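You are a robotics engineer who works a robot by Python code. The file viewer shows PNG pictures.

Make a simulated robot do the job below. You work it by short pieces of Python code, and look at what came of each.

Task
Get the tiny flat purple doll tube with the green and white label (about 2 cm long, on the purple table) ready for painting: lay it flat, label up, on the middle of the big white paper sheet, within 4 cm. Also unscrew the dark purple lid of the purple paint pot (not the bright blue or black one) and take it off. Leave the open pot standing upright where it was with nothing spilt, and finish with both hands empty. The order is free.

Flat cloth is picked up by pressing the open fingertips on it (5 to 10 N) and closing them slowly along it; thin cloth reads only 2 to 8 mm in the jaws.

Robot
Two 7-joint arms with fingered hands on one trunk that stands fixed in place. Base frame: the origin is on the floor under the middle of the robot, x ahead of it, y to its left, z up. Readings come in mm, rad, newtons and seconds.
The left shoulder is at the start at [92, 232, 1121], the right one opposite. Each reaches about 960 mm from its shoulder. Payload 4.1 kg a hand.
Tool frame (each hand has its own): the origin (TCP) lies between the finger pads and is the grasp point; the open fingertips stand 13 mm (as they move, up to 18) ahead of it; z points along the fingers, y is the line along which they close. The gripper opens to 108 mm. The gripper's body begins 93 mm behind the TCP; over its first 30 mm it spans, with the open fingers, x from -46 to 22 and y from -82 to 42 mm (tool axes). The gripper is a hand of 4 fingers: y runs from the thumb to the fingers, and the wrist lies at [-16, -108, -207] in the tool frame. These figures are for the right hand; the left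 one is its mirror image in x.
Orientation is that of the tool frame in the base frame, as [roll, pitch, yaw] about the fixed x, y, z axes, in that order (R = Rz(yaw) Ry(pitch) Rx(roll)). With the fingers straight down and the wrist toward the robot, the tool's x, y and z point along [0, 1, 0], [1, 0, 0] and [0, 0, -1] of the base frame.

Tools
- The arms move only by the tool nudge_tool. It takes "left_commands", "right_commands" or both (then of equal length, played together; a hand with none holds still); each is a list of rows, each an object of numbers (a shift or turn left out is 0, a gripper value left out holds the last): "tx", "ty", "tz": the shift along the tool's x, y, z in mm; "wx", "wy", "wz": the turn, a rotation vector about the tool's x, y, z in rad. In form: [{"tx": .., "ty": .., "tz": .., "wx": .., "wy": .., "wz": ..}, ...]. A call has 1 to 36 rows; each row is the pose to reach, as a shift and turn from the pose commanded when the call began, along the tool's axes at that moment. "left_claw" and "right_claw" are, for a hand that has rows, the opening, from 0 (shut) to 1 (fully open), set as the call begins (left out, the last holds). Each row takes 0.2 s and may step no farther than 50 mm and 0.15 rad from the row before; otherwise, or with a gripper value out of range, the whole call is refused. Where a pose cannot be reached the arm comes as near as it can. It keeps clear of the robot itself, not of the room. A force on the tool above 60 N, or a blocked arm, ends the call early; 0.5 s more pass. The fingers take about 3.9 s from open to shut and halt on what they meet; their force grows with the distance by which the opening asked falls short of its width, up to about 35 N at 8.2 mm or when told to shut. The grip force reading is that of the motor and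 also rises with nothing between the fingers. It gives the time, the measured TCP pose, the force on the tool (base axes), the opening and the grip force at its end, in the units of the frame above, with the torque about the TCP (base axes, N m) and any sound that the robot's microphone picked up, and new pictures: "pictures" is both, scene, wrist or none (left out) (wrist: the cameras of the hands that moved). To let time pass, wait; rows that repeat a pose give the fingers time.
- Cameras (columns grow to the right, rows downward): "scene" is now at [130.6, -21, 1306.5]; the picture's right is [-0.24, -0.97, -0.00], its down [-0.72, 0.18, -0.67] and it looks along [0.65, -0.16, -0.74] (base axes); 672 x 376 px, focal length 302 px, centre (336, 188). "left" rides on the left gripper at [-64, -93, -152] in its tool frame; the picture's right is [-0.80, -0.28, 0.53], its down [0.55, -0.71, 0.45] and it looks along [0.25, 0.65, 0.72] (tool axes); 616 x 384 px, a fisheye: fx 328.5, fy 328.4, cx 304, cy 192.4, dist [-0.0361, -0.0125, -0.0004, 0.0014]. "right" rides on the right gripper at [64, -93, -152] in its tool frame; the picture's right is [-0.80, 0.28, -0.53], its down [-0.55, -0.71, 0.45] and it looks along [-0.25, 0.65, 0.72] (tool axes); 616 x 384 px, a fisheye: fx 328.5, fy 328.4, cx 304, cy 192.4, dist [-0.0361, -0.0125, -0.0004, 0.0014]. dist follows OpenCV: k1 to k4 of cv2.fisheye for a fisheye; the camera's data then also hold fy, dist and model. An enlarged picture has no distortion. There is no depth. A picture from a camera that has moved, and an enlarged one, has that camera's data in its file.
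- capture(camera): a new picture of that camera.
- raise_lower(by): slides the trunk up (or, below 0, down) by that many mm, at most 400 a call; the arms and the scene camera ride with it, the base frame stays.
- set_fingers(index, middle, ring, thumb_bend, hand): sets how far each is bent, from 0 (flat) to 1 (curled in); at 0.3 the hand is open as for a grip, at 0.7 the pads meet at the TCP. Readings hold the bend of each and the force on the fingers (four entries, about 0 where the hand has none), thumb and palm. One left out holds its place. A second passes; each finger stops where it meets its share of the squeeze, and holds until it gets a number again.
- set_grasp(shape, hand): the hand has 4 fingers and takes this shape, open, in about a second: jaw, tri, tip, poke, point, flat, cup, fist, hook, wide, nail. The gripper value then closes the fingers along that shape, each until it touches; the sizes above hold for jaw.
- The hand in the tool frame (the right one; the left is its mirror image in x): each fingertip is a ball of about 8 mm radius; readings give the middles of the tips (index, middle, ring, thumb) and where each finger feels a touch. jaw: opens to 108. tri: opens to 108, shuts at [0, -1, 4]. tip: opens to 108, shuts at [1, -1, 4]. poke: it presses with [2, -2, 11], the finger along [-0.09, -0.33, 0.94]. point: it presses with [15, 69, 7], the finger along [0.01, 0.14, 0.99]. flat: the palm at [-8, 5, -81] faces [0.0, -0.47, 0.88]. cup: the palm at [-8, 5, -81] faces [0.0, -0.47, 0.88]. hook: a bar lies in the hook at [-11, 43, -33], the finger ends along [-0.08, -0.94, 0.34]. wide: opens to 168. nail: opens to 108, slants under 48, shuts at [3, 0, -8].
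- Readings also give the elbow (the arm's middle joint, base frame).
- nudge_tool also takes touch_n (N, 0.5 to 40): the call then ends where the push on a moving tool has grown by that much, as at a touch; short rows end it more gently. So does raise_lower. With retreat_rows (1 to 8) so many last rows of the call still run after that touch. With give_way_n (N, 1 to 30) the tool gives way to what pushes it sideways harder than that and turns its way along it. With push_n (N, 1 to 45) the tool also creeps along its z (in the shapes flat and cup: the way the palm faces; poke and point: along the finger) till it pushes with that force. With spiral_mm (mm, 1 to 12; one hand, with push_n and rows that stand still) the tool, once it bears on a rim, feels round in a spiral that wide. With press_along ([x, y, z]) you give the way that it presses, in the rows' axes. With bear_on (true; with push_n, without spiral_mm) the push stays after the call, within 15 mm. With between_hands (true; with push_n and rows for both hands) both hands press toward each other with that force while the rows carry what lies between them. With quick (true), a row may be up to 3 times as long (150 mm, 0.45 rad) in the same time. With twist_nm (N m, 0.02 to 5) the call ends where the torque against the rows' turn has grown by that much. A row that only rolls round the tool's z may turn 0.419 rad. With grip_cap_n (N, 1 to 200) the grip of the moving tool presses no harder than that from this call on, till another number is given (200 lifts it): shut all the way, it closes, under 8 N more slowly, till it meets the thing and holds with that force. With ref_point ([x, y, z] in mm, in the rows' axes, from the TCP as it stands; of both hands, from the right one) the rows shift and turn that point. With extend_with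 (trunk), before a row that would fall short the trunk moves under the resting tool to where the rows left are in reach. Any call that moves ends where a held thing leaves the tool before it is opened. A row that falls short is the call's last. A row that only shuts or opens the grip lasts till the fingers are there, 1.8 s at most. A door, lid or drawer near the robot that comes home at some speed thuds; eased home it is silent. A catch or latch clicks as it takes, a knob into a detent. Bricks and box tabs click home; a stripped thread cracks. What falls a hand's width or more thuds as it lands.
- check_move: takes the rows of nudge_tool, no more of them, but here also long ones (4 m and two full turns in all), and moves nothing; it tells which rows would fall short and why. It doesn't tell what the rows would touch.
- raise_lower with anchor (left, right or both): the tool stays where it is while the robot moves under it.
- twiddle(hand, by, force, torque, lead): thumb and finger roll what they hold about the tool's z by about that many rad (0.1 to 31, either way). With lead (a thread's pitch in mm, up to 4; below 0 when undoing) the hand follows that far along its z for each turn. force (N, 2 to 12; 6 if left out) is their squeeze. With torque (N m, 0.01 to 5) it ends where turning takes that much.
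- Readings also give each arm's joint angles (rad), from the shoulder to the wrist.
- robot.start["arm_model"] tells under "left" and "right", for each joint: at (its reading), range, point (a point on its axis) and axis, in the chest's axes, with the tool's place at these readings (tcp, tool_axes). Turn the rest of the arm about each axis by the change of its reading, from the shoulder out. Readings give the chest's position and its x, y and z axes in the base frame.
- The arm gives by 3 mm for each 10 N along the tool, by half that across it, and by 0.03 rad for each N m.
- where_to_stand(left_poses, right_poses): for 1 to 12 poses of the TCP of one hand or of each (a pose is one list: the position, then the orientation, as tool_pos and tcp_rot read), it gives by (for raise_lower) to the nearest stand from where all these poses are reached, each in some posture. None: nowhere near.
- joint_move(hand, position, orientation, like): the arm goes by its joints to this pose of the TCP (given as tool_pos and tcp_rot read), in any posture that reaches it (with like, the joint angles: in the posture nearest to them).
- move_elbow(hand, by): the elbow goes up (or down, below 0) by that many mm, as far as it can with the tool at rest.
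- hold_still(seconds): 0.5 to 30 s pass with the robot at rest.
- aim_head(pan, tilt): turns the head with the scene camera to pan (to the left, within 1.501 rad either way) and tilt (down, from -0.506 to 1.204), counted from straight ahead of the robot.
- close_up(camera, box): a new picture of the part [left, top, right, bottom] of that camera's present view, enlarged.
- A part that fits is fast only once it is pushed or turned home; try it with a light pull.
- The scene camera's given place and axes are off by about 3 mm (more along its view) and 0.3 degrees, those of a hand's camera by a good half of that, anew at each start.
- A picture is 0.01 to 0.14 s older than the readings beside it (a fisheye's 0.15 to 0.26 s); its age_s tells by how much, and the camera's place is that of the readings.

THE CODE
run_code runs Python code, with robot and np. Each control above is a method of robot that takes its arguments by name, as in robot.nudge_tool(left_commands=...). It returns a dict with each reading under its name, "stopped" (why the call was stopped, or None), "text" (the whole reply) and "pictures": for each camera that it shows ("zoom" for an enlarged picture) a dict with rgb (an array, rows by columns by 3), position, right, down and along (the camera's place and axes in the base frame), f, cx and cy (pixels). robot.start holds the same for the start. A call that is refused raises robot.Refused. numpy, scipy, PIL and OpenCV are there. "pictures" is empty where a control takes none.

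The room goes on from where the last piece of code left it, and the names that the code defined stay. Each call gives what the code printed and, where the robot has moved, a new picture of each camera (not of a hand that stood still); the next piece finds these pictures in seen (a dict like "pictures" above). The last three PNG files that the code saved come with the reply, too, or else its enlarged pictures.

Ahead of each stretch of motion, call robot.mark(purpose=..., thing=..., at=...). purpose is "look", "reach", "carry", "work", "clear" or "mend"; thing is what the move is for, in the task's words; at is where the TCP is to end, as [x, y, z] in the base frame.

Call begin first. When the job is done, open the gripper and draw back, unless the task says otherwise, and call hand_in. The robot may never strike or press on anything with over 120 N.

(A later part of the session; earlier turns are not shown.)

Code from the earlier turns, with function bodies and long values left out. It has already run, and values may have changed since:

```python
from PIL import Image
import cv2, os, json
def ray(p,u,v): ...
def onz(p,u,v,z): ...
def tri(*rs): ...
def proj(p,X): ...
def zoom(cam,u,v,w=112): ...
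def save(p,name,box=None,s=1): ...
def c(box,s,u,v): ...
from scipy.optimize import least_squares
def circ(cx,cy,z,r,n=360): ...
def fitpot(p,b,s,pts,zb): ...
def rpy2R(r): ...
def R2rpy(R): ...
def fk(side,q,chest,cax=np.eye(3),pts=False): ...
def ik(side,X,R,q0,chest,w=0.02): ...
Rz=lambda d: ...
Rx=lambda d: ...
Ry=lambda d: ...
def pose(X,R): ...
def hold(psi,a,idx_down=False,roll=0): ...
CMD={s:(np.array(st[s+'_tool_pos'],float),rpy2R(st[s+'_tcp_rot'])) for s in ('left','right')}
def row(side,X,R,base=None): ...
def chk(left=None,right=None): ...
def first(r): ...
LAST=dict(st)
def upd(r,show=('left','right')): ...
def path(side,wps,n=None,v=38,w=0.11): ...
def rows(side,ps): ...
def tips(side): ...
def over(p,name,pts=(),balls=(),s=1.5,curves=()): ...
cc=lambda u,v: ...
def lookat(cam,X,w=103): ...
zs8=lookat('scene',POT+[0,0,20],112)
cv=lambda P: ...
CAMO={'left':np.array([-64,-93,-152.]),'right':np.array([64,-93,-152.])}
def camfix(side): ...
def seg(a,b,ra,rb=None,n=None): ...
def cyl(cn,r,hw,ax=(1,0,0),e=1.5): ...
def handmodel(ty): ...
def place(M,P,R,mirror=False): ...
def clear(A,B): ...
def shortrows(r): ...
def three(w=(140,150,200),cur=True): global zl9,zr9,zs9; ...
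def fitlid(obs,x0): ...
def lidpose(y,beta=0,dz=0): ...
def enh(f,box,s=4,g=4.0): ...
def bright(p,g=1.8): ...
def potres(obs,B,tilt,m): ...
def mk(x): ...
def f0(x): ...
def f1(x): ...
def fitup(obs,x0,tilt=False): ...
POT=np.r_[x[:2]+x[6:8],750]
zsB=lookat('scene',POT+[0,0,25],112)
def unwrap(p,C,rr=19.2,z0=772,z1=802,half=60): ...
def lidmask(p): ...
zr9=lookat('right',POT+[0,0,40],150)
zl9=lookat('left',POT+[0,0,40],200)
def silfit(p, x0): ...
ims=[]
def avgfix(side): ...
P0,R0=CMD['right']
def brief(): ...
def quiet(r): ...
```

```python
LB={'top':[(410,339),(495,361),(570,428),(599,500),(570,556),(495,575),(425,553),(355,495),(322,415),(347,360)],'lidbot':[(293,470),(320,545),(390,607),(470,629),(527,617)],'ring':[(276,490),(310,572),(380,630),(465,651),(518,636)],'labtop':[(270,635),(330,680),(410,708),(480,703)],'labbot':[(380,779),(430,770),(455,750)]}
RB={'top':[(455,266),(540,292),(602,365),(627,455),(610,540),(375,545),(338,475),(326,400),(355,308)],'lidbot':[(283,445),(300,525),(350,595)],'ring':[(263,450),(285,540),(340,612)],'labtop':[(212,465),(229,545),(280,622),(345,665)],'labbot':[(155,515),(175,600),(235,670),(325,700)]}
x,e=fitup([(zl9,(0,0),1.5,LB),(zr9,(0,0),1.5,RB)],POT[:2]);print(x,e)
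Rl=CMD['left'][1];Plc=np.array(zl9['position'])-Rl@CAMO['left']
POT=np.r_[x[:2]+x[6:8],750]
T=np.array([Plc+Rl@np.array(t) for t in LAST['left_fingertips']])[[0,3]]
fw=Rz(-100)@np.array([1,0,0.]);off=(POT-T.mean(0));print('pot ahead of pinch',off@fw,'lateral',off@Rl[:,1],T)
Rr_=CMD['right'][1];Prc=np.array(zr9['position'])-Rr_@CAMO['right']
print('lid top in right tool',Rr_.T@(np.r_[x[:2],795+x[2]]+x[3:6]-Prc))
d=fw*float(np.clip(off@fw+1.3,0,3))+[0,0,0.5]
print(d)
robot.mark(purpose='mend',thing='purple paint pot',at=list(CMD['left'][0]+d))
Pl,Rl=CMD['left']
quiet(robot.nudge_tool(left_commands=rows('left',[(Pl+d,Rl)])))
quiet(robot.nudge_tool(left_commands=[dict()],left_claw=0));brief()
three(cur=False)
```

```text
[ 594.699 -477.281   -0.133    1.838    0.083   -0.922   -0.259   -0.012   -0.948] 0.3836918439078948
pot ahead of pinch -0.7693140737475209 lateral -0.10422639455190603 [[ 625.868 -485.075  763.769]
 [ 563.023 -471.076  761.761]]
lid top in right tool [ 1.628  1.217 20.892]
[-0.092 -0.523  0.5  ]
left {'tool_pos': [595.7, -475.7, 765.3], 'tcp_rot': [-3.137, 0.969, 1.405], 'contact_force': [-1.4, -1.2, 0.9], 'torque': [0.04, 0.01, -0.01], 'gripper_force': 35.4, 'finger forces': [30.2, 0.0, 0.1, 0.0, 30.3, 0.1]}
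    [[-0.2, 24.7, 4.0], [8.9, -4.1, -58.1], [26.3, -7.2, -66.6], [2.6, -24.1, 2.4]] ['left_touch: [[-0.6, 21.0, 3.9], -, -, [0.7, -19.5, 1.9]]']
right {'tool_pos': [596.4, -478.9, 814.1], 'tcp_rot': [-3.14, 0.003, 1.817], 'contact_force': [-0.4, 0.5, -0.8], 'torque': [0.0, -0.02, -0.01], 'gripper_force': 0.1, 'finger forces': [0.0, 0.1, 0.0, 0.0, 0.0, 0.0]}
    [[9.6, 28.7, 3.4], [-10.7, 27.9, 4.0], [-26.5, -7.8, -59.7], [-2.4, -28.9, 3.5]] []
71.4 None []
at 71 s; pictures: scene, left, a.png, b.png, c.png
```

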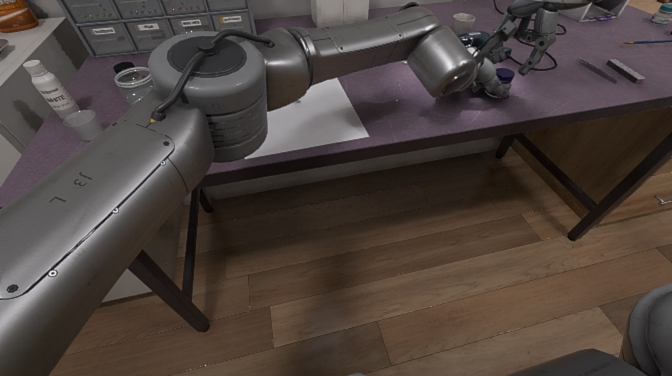

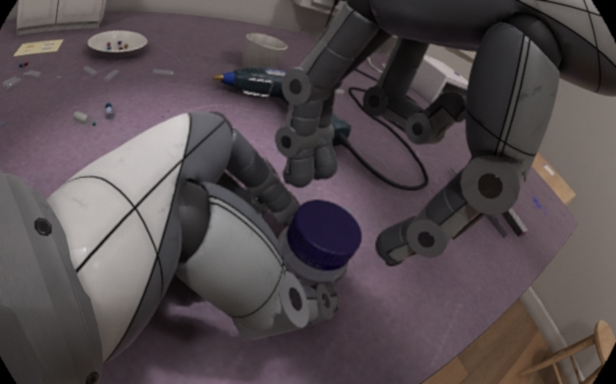

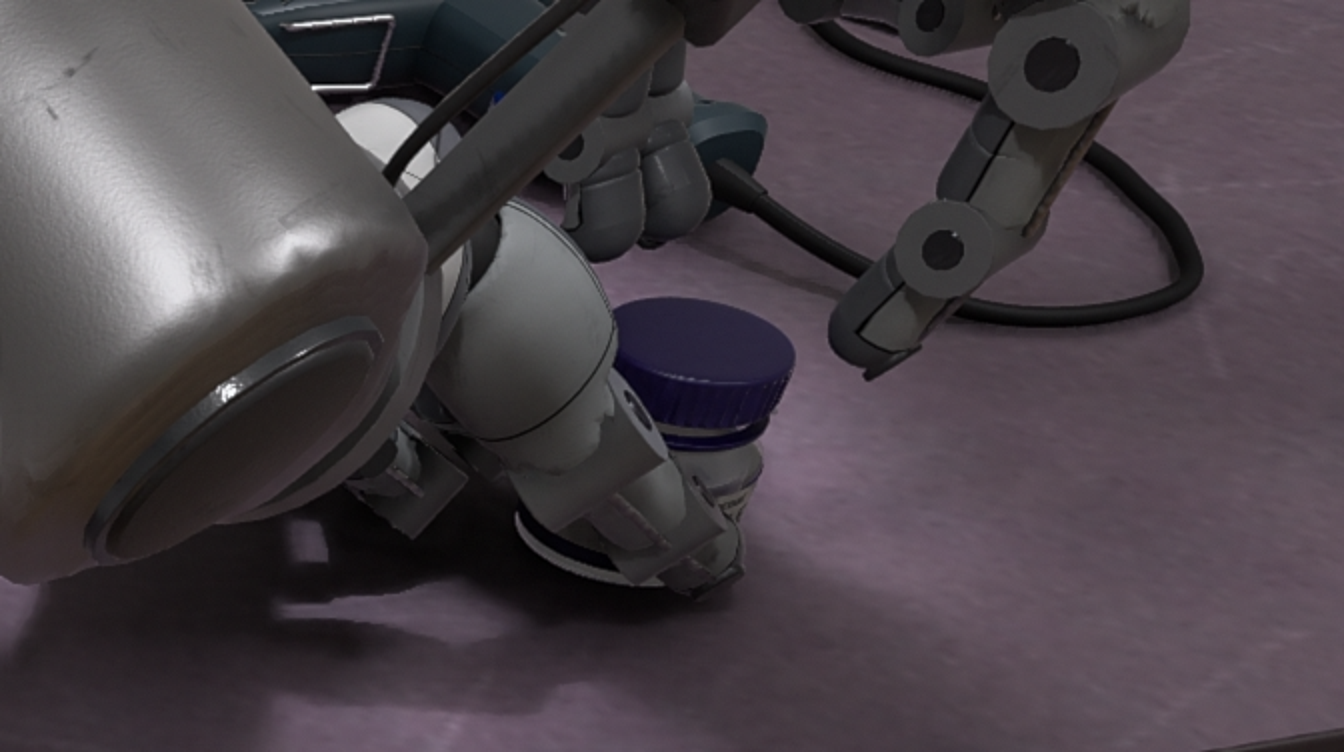

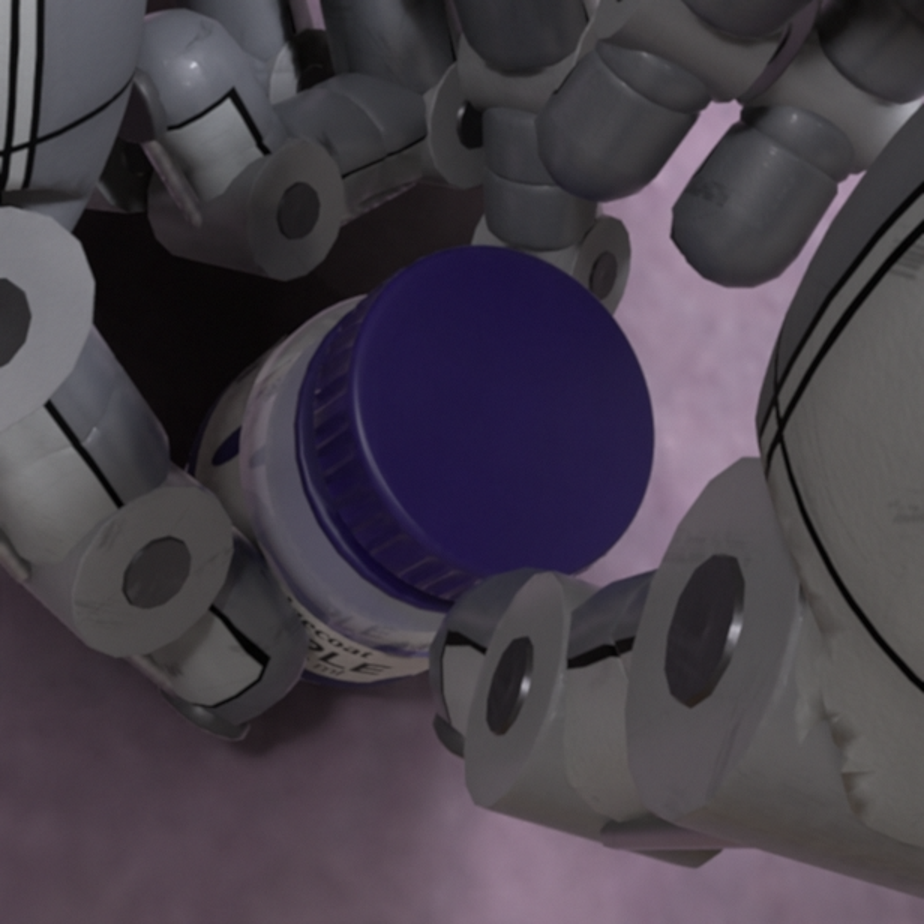

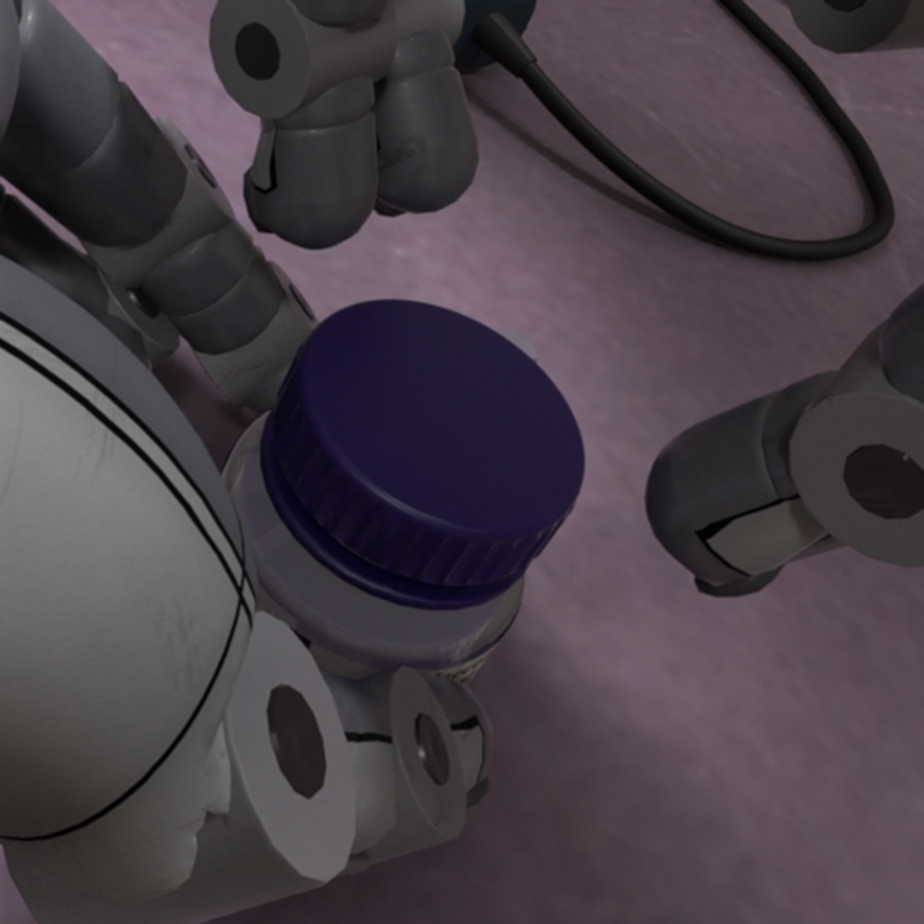

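```python
oR=[(482,245),(567,271),(630,345),(654,435),(637,520),(403,525),(365,455),(353,380),(383,288)]
oL=[(392,299),(478,321),(552,387),(584,460),(555,516),(480,535),(410,513),(338,453),(303,375),(330,320)]
xl,e=fitlid([(zr9,oR),(zl9,oL)],[595,-477,795,18]);print(xl,e)
Ti=tri(ray(zl9,*cc(318,190)),ray(zr9,*cc(601,135)))[0];Tm=tri(ray(zl9,*cc(423,158)),ray(zr9,*cc(736,226)))[0];Tt=tri(ray(zl9,*cc(724,500)),ray(zr9,*cc(518,652)))[0]
Pq,Rq=CMD['right'];Tp=np.array([Pq+Rq@np.array(t) for t in LAST['right_fingertips']])[[0,1,3]]
bias=(np.array([Ti,Tm,Tt])-Tp).mean(0);print('bias',np.array([Ti,Tm,Tt])-Tp)
top=xl[:3]-bias;print('lid top (right frame)',top,Rq.T@(top-Pq))
tgt=top-[0,0,4.3]-Rq@np.array([-1.3,0.8,3.5]);print(tgt,tgt-Pq)
robot.mark(purpose='reach',thing='dark purple lid of the purple paint pot',at=list(tgt))
quiet(robot.nudge_tool(right_commands=rows('right',[(tgt+[0,0,h],Rq) for h in (15,10.5,6,2.5,0)]),touch_n=4));brief()
if not LAST['stopped']:
    quiet(robot.nudge_tool(right_commands=[dict()],right_claw=0));brief()
three(cur=False)
```

```text
[ 597.702 -476.945  793.544   18.541] 0.30008493003968334
bias [[-0.851 -0.786 -1.622]
 [-0.268  0.571 -1.076]
 [-0.544  1.378  1.058]]
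lid top (right frame) [ 598.256 -477.332  794.09 ] [ 1.104  2.533 20.375]
[ 597.166 -476.255  793.288] [  1.081   2.698 -21.185]
left {'tool_pos': [595.8, -475.7, 765.1], 'tcp_rot': [-3.134, 0.969, 1.407], 'contact_force': [0.4, 0.1, -0.2], 'torque': [-0.04, 0.06, 0.0], 'gripper_force': 34.8, 'finger forces': [30.2, 0.0, 0.0, 0.0, 30.1, 0.0]}
    [[-0.2, 24.7, 4.0], [9.9, -2.4, -64.1], [26.3, -3.8, -71.0], [2.6, -24.1, 2.4]] ['left_touch: [[0.1, 20.9, 3.2], -, -, [0.9, -18.6, 1.8]]']
right {'tool_pos': [596.0, -477.7, 794.7], 'tcp_rot': [3.142, 0.003, 1.817], 'contact_force': [0.1, -0.1, 1.6], 'torque': [0.04, -0.03, -0.04], 'gripper_force': 0.0, 'finger forces': [0.0, 0.1, 0.1, 0.0, 0.0, 0.0]}
    [[9.6, 28.7, 3.4], [-10.7, 27.9, 4.0], [-26.5, -7.8, -59.7], [-2.4, -28.9, 3.5]] ['right_touch: [[13.9, 43.4, -6.4], -, -, -]']
72.9 None []
left {'tool_pos': [595.7, -475.5, 765.6], 'tcp_rot': [-3.139, 0.967, 1.402], 'contact_force': [0.7, 0.9, 0.0], 'torque': [0.0, 0.0, -0.03], 'gripper_force': 35.5, 'finger forces': [30.0, 0.0, 0.0, 0.0, 30.4, 0.0]}
    [[-1.2, 24.7, 4.7], [9.9, -2.4, -64.1], [26.3, -3.8, -71.0], [1.8, -25.5, 2.0]] ['left_touch: [[-1.8, 21.8, 3.6], -, -, [1.2, -19.8, 3.0]]']
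right {'tool_pos': [596.2, -477.5, 794.2], 'tcp_rot': [-3.139, 0.002, 1.82], 'contact_force': [0.6, -0.9, -0.1], 'torque': [-0.02, 0.02, 0.0], 'gripper_force': 34.8, 'finger forces': [16.2, 11.3, 0.0, 0.0, 28.6, 0.0]}
    [[10.1, 21.7, 4.2], [-10.3, 21.4, 2.5], [-27.7, -6.9, -64.5], [-0.7, -22.2, 2.1]] ['right_touch: [[8.2, 17.9, 4.1], [-7.8, 16.8, 3.2], -, [0.2, -17.0, 2.5]]']
74.2 None []
at 74 s; pictures: scene, right, a.png, b.png, c.png
```

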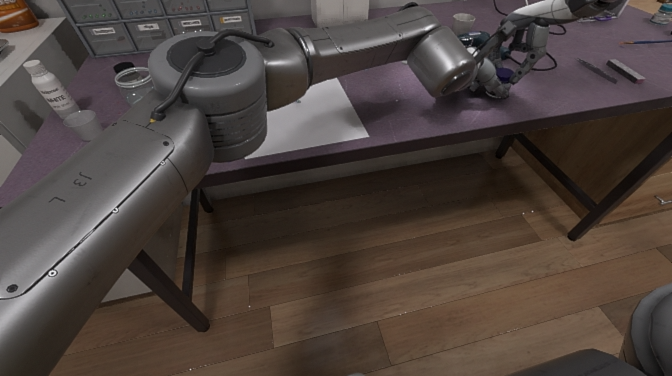

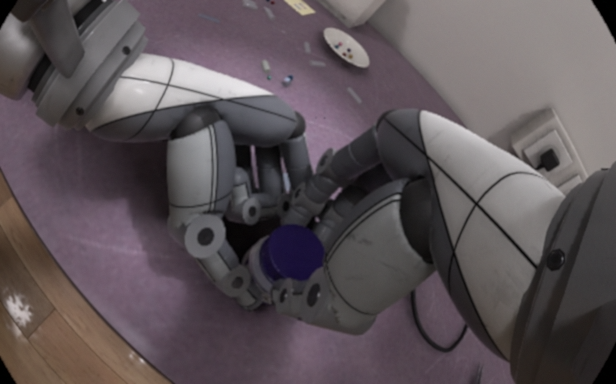

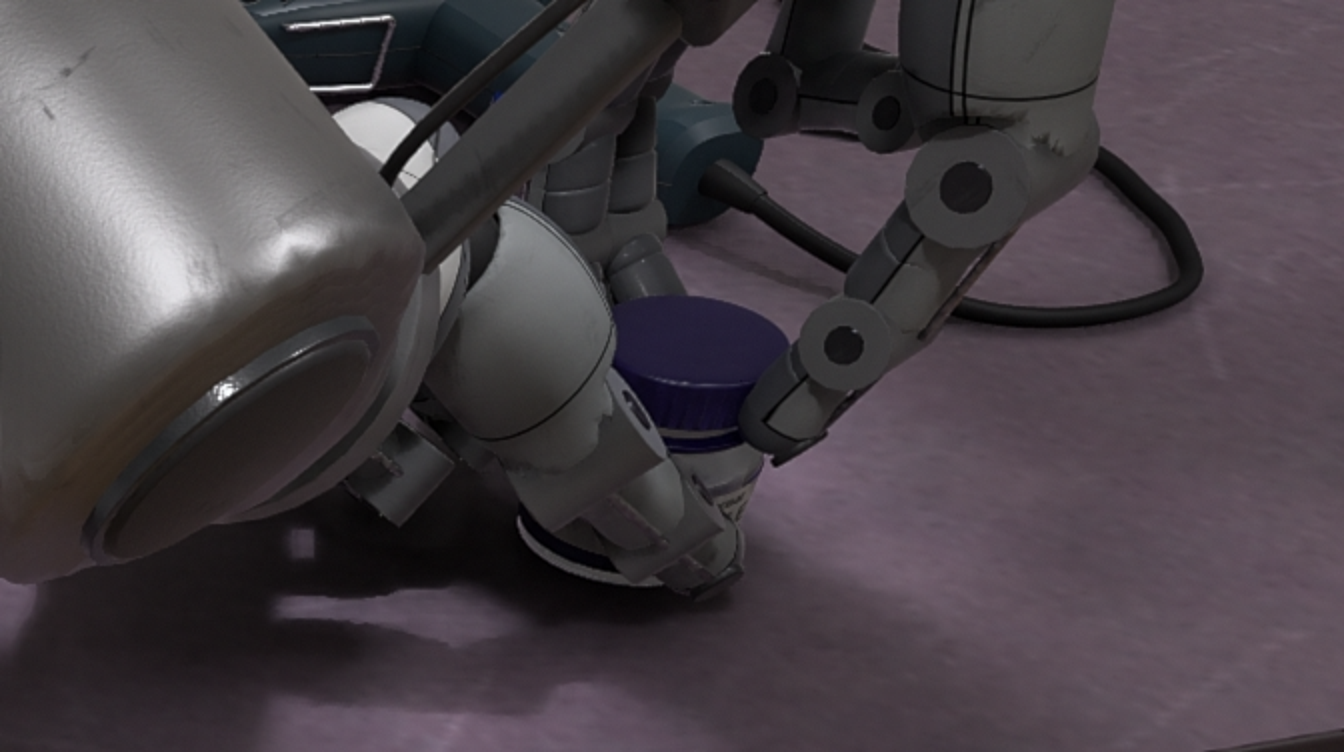

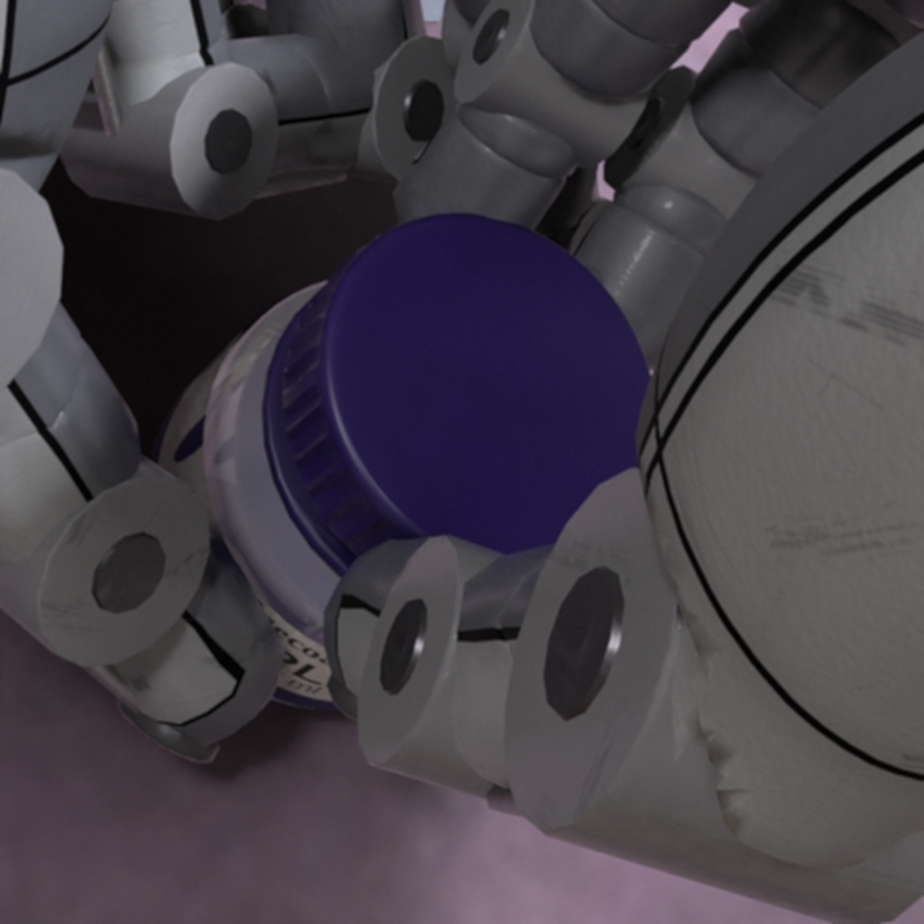

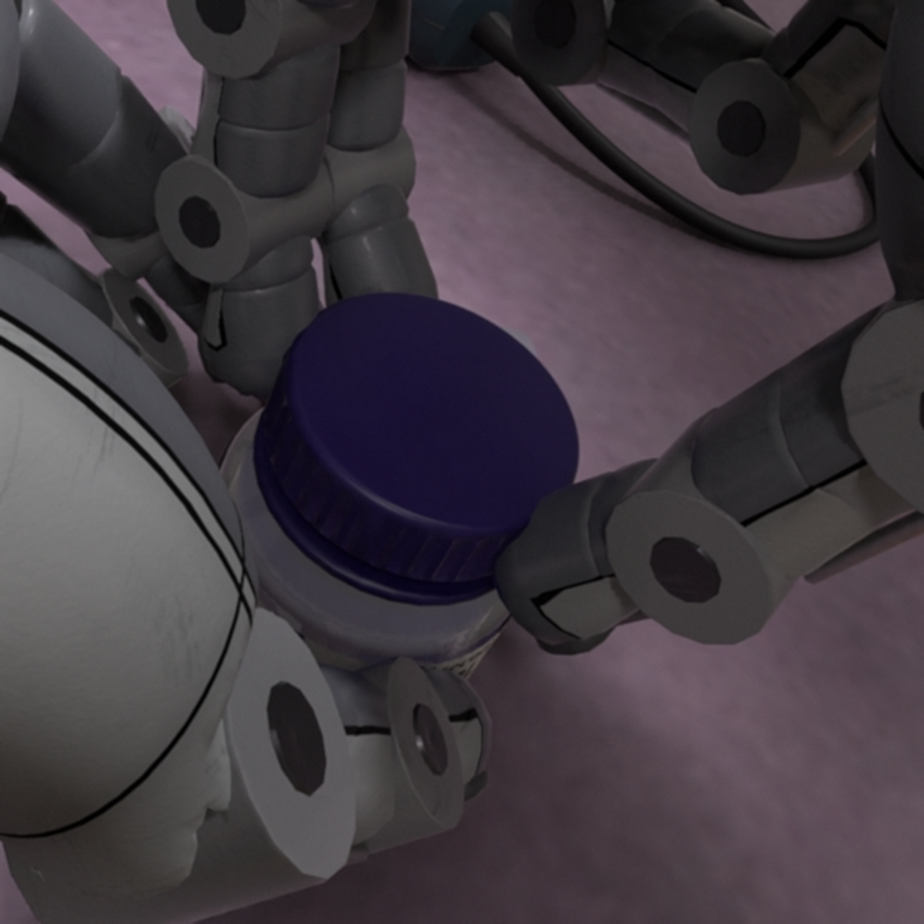

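```python
TR=[]
def snap():
    zl=robot.close_up(camera='left',box=[265,185,385,305])['pictures']['zoom']
    zr=robot.close_up(camera='right',box=[225,205,345,325])['pictures']['zoom']
    zs=robot.close_up(camera='scene',box=[445,52,557,115])['pictures']['zoom']
    TR.append(dict(zl=zl,zr=zr,zs=zs,L=dict(LAST)))
def line():
    print(LAST['t'],'yaw',round(np.degrees(LAST['right_tcp_rot'][2])%360-90,1),'Tz',LAST['right_torque'][2],LAST['left_torque'][2],'F',LAST['right_contact_force'],'ff',LAST['right_finger forces'],LAST['left_finger forces'],'\n    ',[LAST['right_fingertips'][i] for i in (0,1,3)],[LAST['left_fingertips'][i] for i in (0,3)],CMD['right'][0],LAST['stopped'],[l for l in LAST['text'].split('\n') if 'sound' in l or 'heard' in l])
snap()
robot.mark(purpose='work',thing='dark purple lid of the purple paint pot',at=list(CMD['right'][0]))
for i in range(4):
    quiet(robot.nudge_tool(right_commands=[dict(wz=-0.05),dict(wz=-0.10)],ref_point=[0,0.4,0]));line();snap()
    if LAST['stopped'] or np.linalg.norm(LAST['right_contact_force'])>9: break
def sheet(ts):
    for k,n in (('zl','a.png'),('zr','b.png')):
        ims=[bright(t[k],1.7)['rgb'] for t in ts]
        while len(ims)%3: ims.append(ims[0]*0)
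        Image.fromarray(np.vstack([np.hstack(ims[i:i+3]) for i in range(0,len(ims),3)])).save(n)
sheet(TR)
```

```text
75.1 yaw 19.4 Tz -0.15 0.17 F [0.2, -1.1, -0.4] ff [17.0, 15.3, 0.0, 0.0, 29.8, 0.1] [30.2, 0.1, 0.0, 0.0, 30.7, 0.0] 
     [[9.9, 22.5, 4.3], [-10.1, 21.2, 4.7], [-0.7, -22.2, 2.1]] [[0.1, 24.7, 4.1], [1.8, -25.5, 2.0]] [ 597.006 -476.763  792.687] None []
76.0 yaw 24.9 Tz -0.36 0.38 F [1.0, -3.4, 1.8] ff [18.3, 18.7, 0.0, 0.0, 31.6, 0.0] [30.7, 0.0, 0.1, 0.0, 32.2, 0.0] 
     [[9.9, 22.5, 4.3], [-10.1, 21.2, 4.7], [-0.7, -22.2, 2.1]] [[-0.3, 23.9, 3.8], [2.0, -25.6, 3.2]] [ 598.726 -476.756  793.285] None []
76.9 yaw 30.4 Tz -0.47 0.47 F [1.9, -1.3, 2.4] ff [16.2, 20.6, 0.1, 0.0, 33.9, 0.1] [30.6, 0.1, 0.0, 0.1, 31.4, 0.0] 
     [[11.1, 22.4, 4.3], [-10.1, 21.2, 4.7], [-0.7, -22.2, 2.1]] [[0.6, 24.5, 3.1], [2.0, -25.6, 3.2]] [ 598.23  -476.939  792.529] None []
77.8 yaw 35.9 Tz -0.63 0.67 F [2.1, -2.5, -0.3] ff [17.2, 21.0, 0.0, 0.1, 33.7, 0.1] [31.3, 0.1, 0.0, 0.1, 33.0, 0.1] 
     [[11.1, 22.4, 4.3], [-10.1, 21.2, 4.7], [-0.9, -21.0, 1.9]] [[-0.2, 23.8, 2.8], [2.0, -25.6, 3.2]] [ 598.663 -477.745  792.993] None []
at 78 s; pictures: scene, right, a.png, b.png
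```

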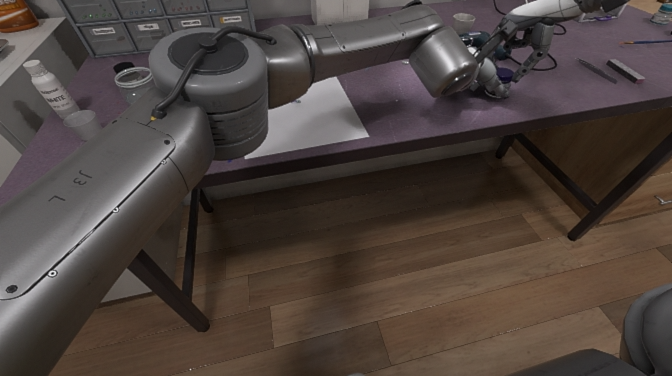

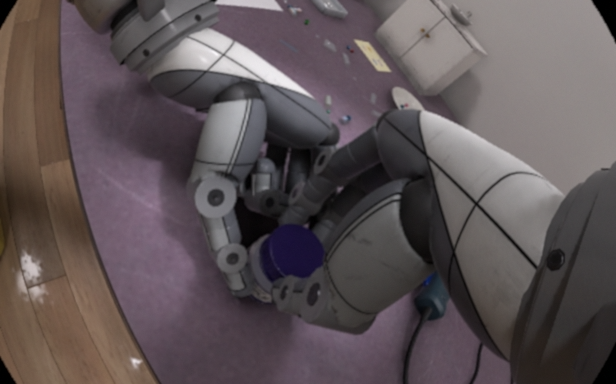

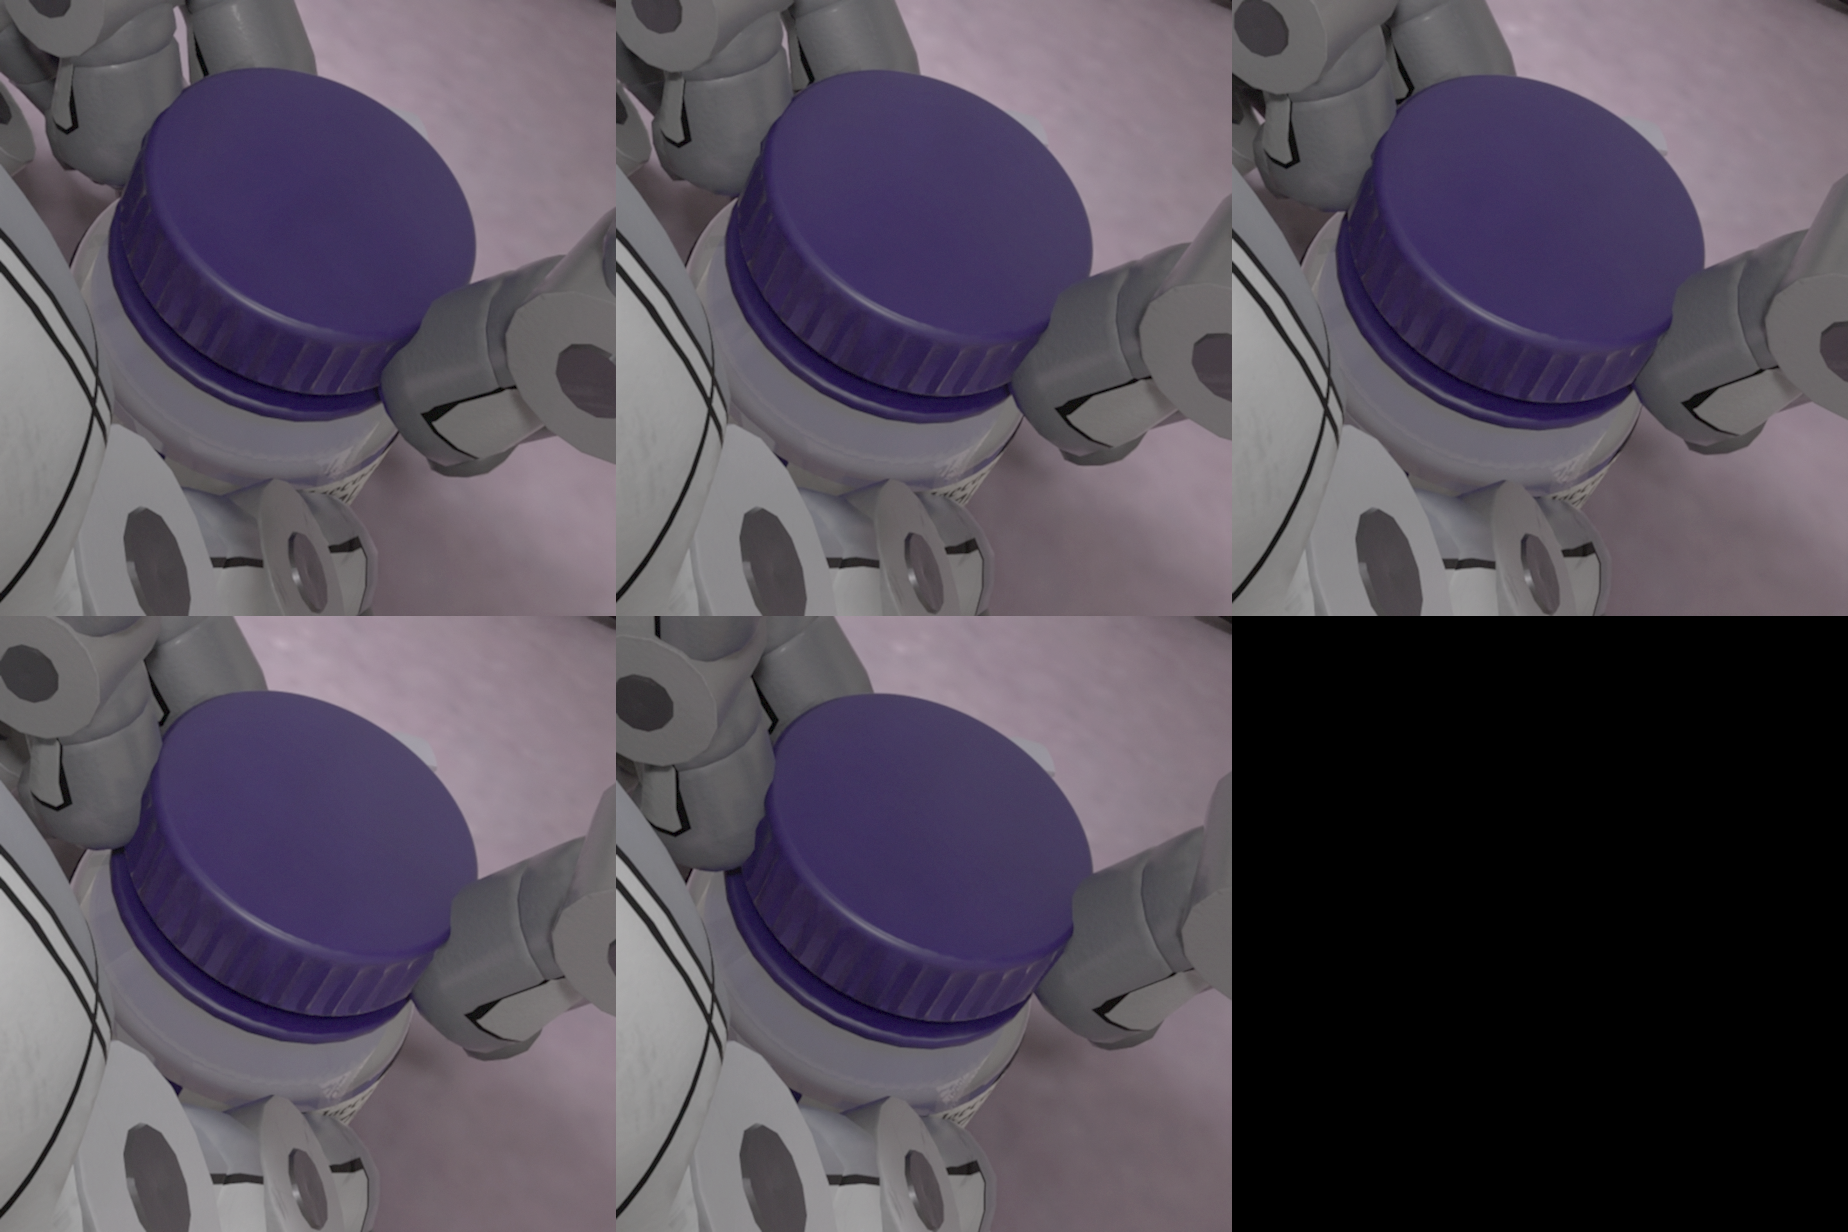

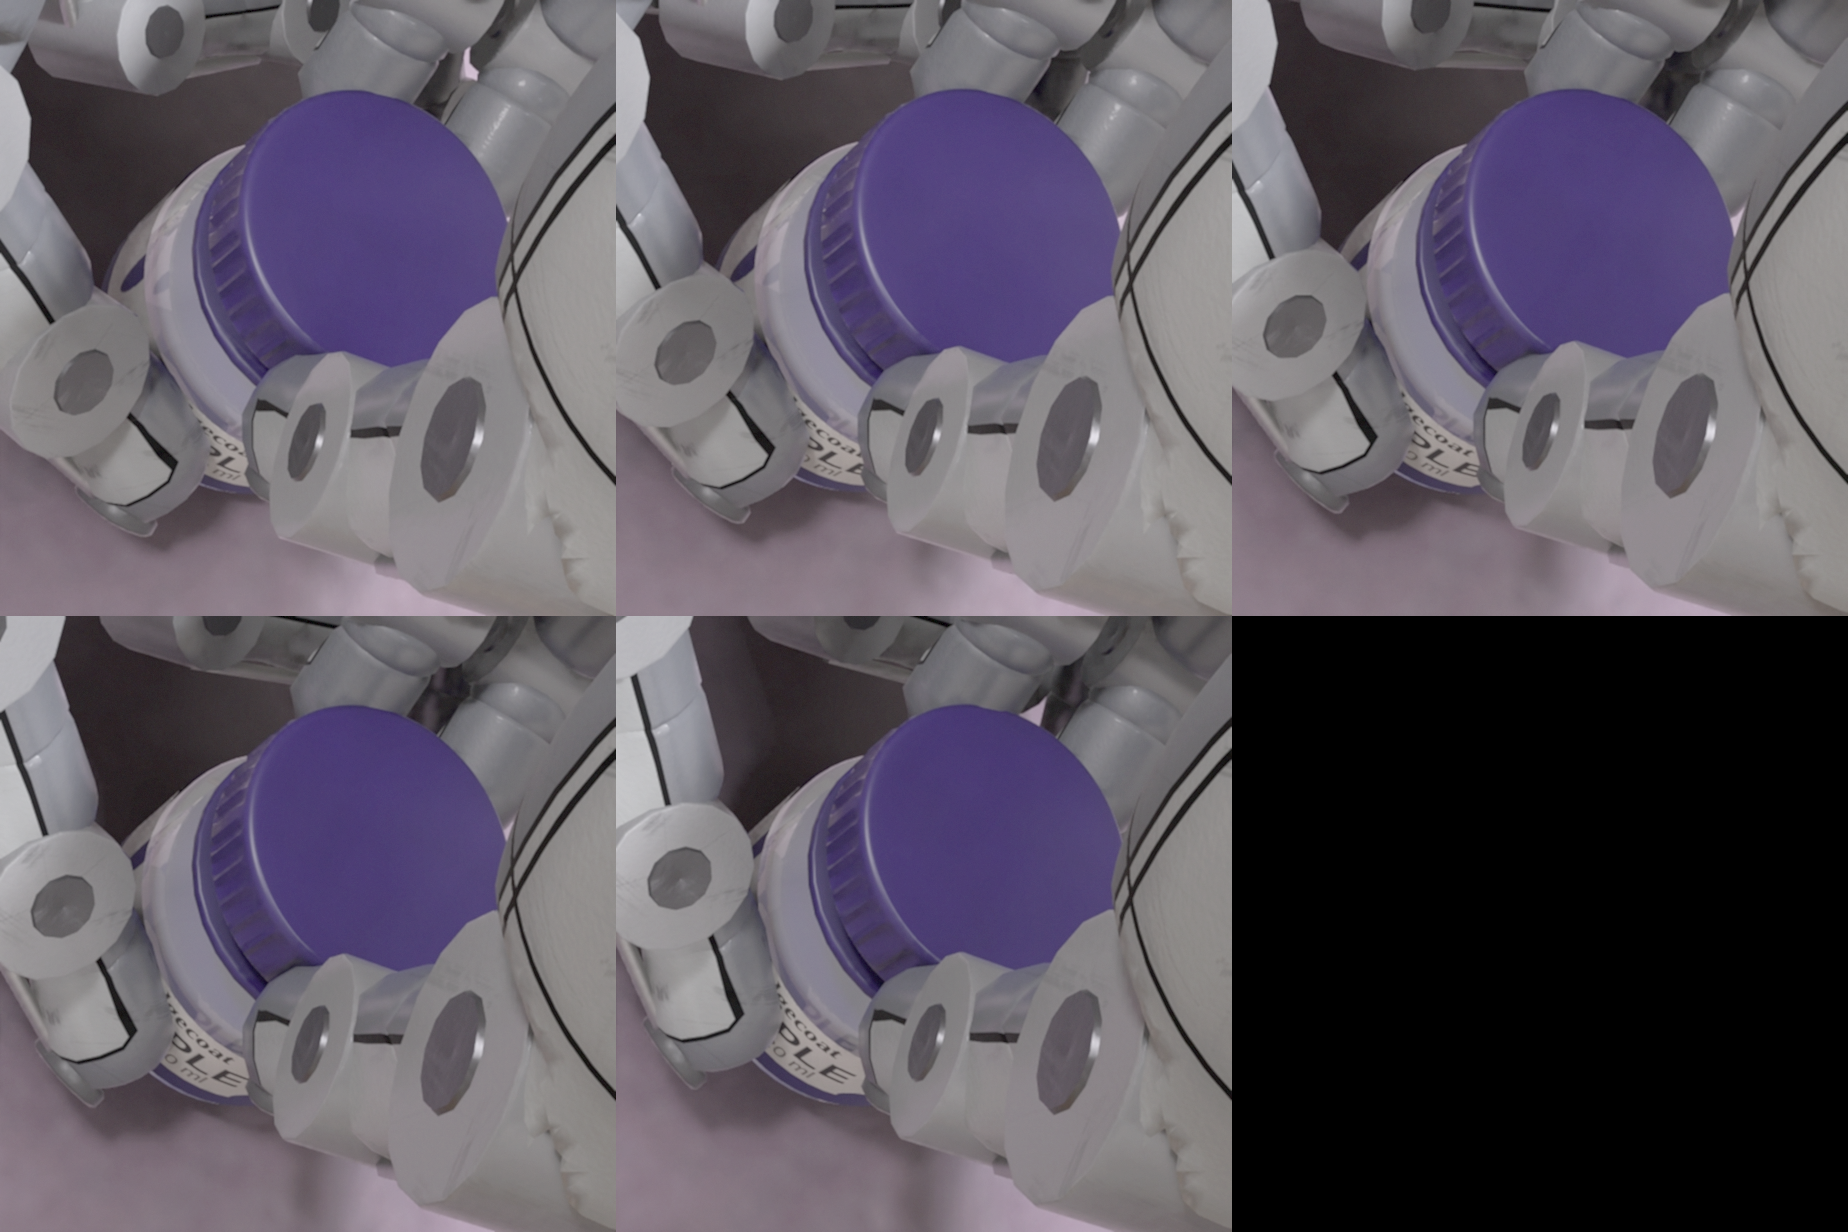

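```python
for i in range(5):
    prevT=abs(LAST['right_torque'][2])
    quiet(robot.nudge_tool(right_commands=[dict(wz=-0.05),dict(wz=-0.10)],ref_point=[0,0.4,0]));line();snap()
    if LAST['stopped'] or np.linalg.norm(LAST['right_contact_force'])>9 or LAST['left_finger forces'][1]>2 or abs(LAST['right_torque'][2])<prevT+0.03: break
brief()
sheet(TR[4:][-6:])
```

```text
78.8 yaw 41.8 Tz -0.47 0.5 F [2.5, -0.3, -0.3] ff [20.7, 24.9, 0.1, 0.0, 32.5, 0.0] [24.3, 0.1, 0.0, 0.1, 31.4, 0.0] 
     [[9.6, 23.3, 4.2], [-10.7, 21.4, 3.7], [-1.7, -21.4, 2.0]] [[-0.1, 24.3, 2.7], [2.0, -25.6, 3.2]] [ 597.288 -476.858  793.043] None []
left {'tool_pos': [596.7, -478.2, 764.8], 'tcp_rot': [-3.129, 0.974, 1.429], 'contact_force': [-1.8, 0.3, 0.0], 'torque': [-0.2, 0.17, 0.5], 'gripper_force': 34.5, 'finger forces': [24.3, 0.1, 0.0, 0.1, 31.4, 0.0]}
    [[-0.1, 24.3, 2.7], [9.9, -2.4, -64.1], [26.3, -3.8, -71.0], [2.0, -25.6, 3.2]] ['left_touch: [[1.4, 19.9, 2.3], -, -, [2.2, -20.5, 2.4]]']
right {'tool_pos': [597.0, -477.9, 794.7], 'tcp_rot': [3.131, 0.003, 2.301], 'contact_force': [2.5, -0.3, -0.3], 'torque': [0.24, -0.22, -0.47], 'gripper_force': 35.0, 'finger forces': [20.7, 24.9, 0.1, 0.0, 32.5, 0.0]}
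    [[9.6, 23.3, 4.2], [-10.7, 21.4, 3.7], [-26.8, -4.6, -71.6], [-1.7, -21.4, 2.0]] ['right_touch: [[7.7, 19.6, 4.5], [-9.0, 17.3, 4.0], -, [-1.0, -17.3, 2.0]]']
78.8 None []
at 79 s; pictures: scene, right, a.png, b.png
```

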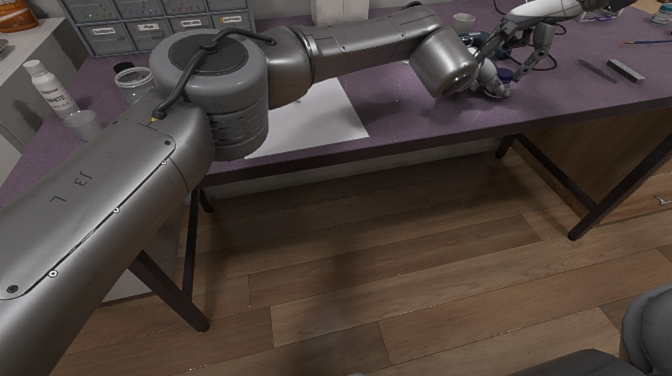

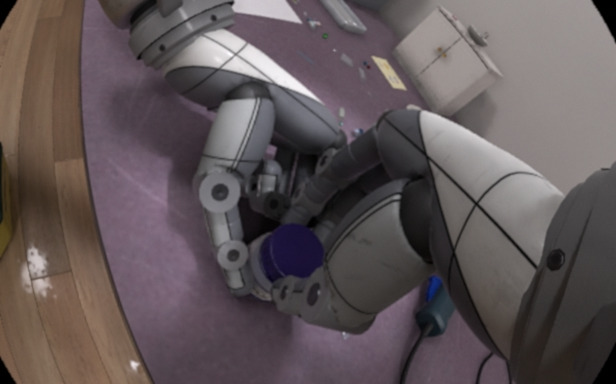

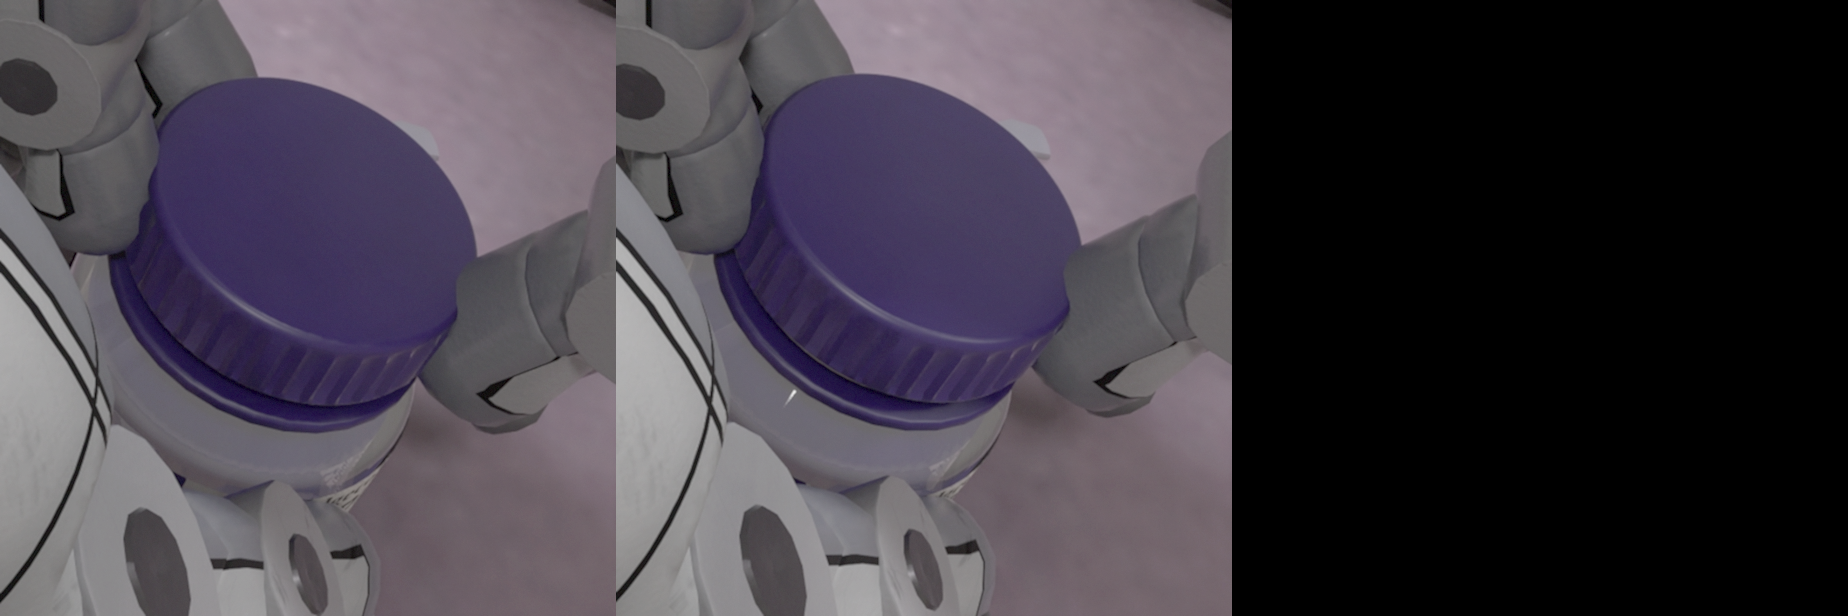

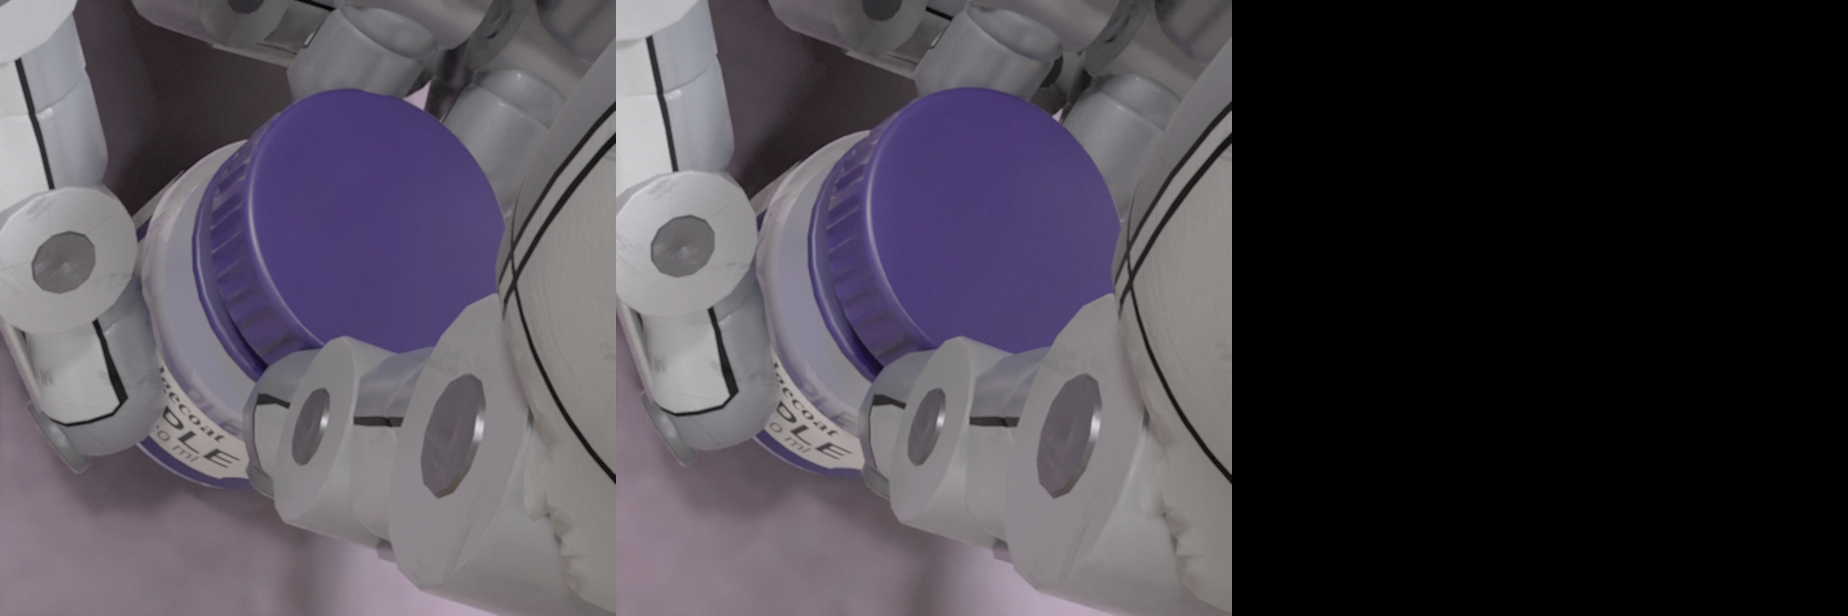

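```python
Image.fromarray(np.vstack([np.hstack([cv2.resize(bright(t['zs'],1.6)['rgb'][40:340,200:500],(600,600),interpolation=cv2.INTER_CUBIC) for t in TR[i:i+3]]) for i in (0,3)])).save('a.png')
zr9=lookat('right',POT+[10,15,40],170);zl9=lookat('left',POT+[10,10,45],220)
over(bright(zr9,1.5),'b.png');over(bright(zl9,1.5),'c.png')
for t in TR: print(t['L']['right_torque'],t['L']['left_torque'],t['L']['right_contact_force'],t['L']['left_contact_force'],t['L']['left_tcp_rot'],[l for l in t['L']['text'].split('\n') if '_touch' in l])
```

```text
[-0.02, 0.02, 0.0] [0.0, 0.0, -0.03] [0.6, -0.9, -0.1] [0.7, 0.9, 0.0] [-3.139, 0.967, 1.402] ['left_touch: [[-1.8, 21.8, 3.6], -, -, [1.2, -19.8, 3.0]]', 'right_touch: [[8.2, 17.9, 4.1], [-7.8, 16.8, 3.2], -, [0.2, -17.0, 2.5]]']
[0.0, 0.03, -0.15] [-0.01, 0.0, 0.17] [0.2, -1.1, -0.4] [-0.9, 1.2, 0.8] [-3.139, 0.967, 1.409] ['left_touch: [[0.2, 21.0, 3.5], -, -, [2.2, -20.1, 1.8]]', 'right_touch: [[8.9, 17.8, 4.0], [-7.5, 16.9, 3.6], -, [1.0, -17.1, 2.3]]']
[-0.05, -0.03, -0.36] [-0.06, -0.02, 0.38] [1.0, -3.4, 1.8] [-1.4, 2.5, 0.9] [-3.138, 0.965, 1.416] ['left_touch: [[0.1, 20.3, 4.3], -, -, [2.0, -19.6, 1.6]]', 'right_touch: [[8.7, 17.9, 4.2], [-7.1, 17.1, 3.8], -, [0.0, -17.4, 2.0]]']
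[-0.02, -0.05, -0.47] [-0.05, 0.04, 0.47] [1.9, -1.3, 2.4] [-0.5, 1.1, 0.5] [-3.138, 0.965, 1.418] ['left_touch: [[0.8, 21.3, 4.6], -, -, [2.3, -20.2, 2.7]]', 'right_touch: [[8.5, 18.1, 4.1], [-7.0, 16.9, 4.2], -, [-1.7, -17.3, 1.9]]']
[-0.01, -0.08, -0.63] [-0.05, 0.05, 0.67] [2.1, -2.5, -0.3] [-1.8, 2.2, 0.3] [-3.136, 0.971, 1.427] ['left_touch: [[-0.1, 19.8, 3.6], -, -, [2.8, -20.1, 2.0]]', 'right_touch: [[9.1, 18.2, 3.1], [-8.6, 16.7, 3.8], -, [-0.9, -17.6, 2.0]]']
[0.24, -0.22, -0.47] [-0.2, 0.17, 0.5] [2.5, -0.3, -0.3] [-1.8, 0.3, 0.0] [-3.129, 0.974, 1.429] ['left_touch: [[1.4, 19.9, 2.3], -, -, [2.2, -20.5, 2.4]]', 'right_touch: [[7.7, 19.6, 4.5], [-9.0, 17.3, 4.0], -, [-1.0, -17.3, 2.0]]']
at 79 s; pictures: a.png, b.png, c.png
```

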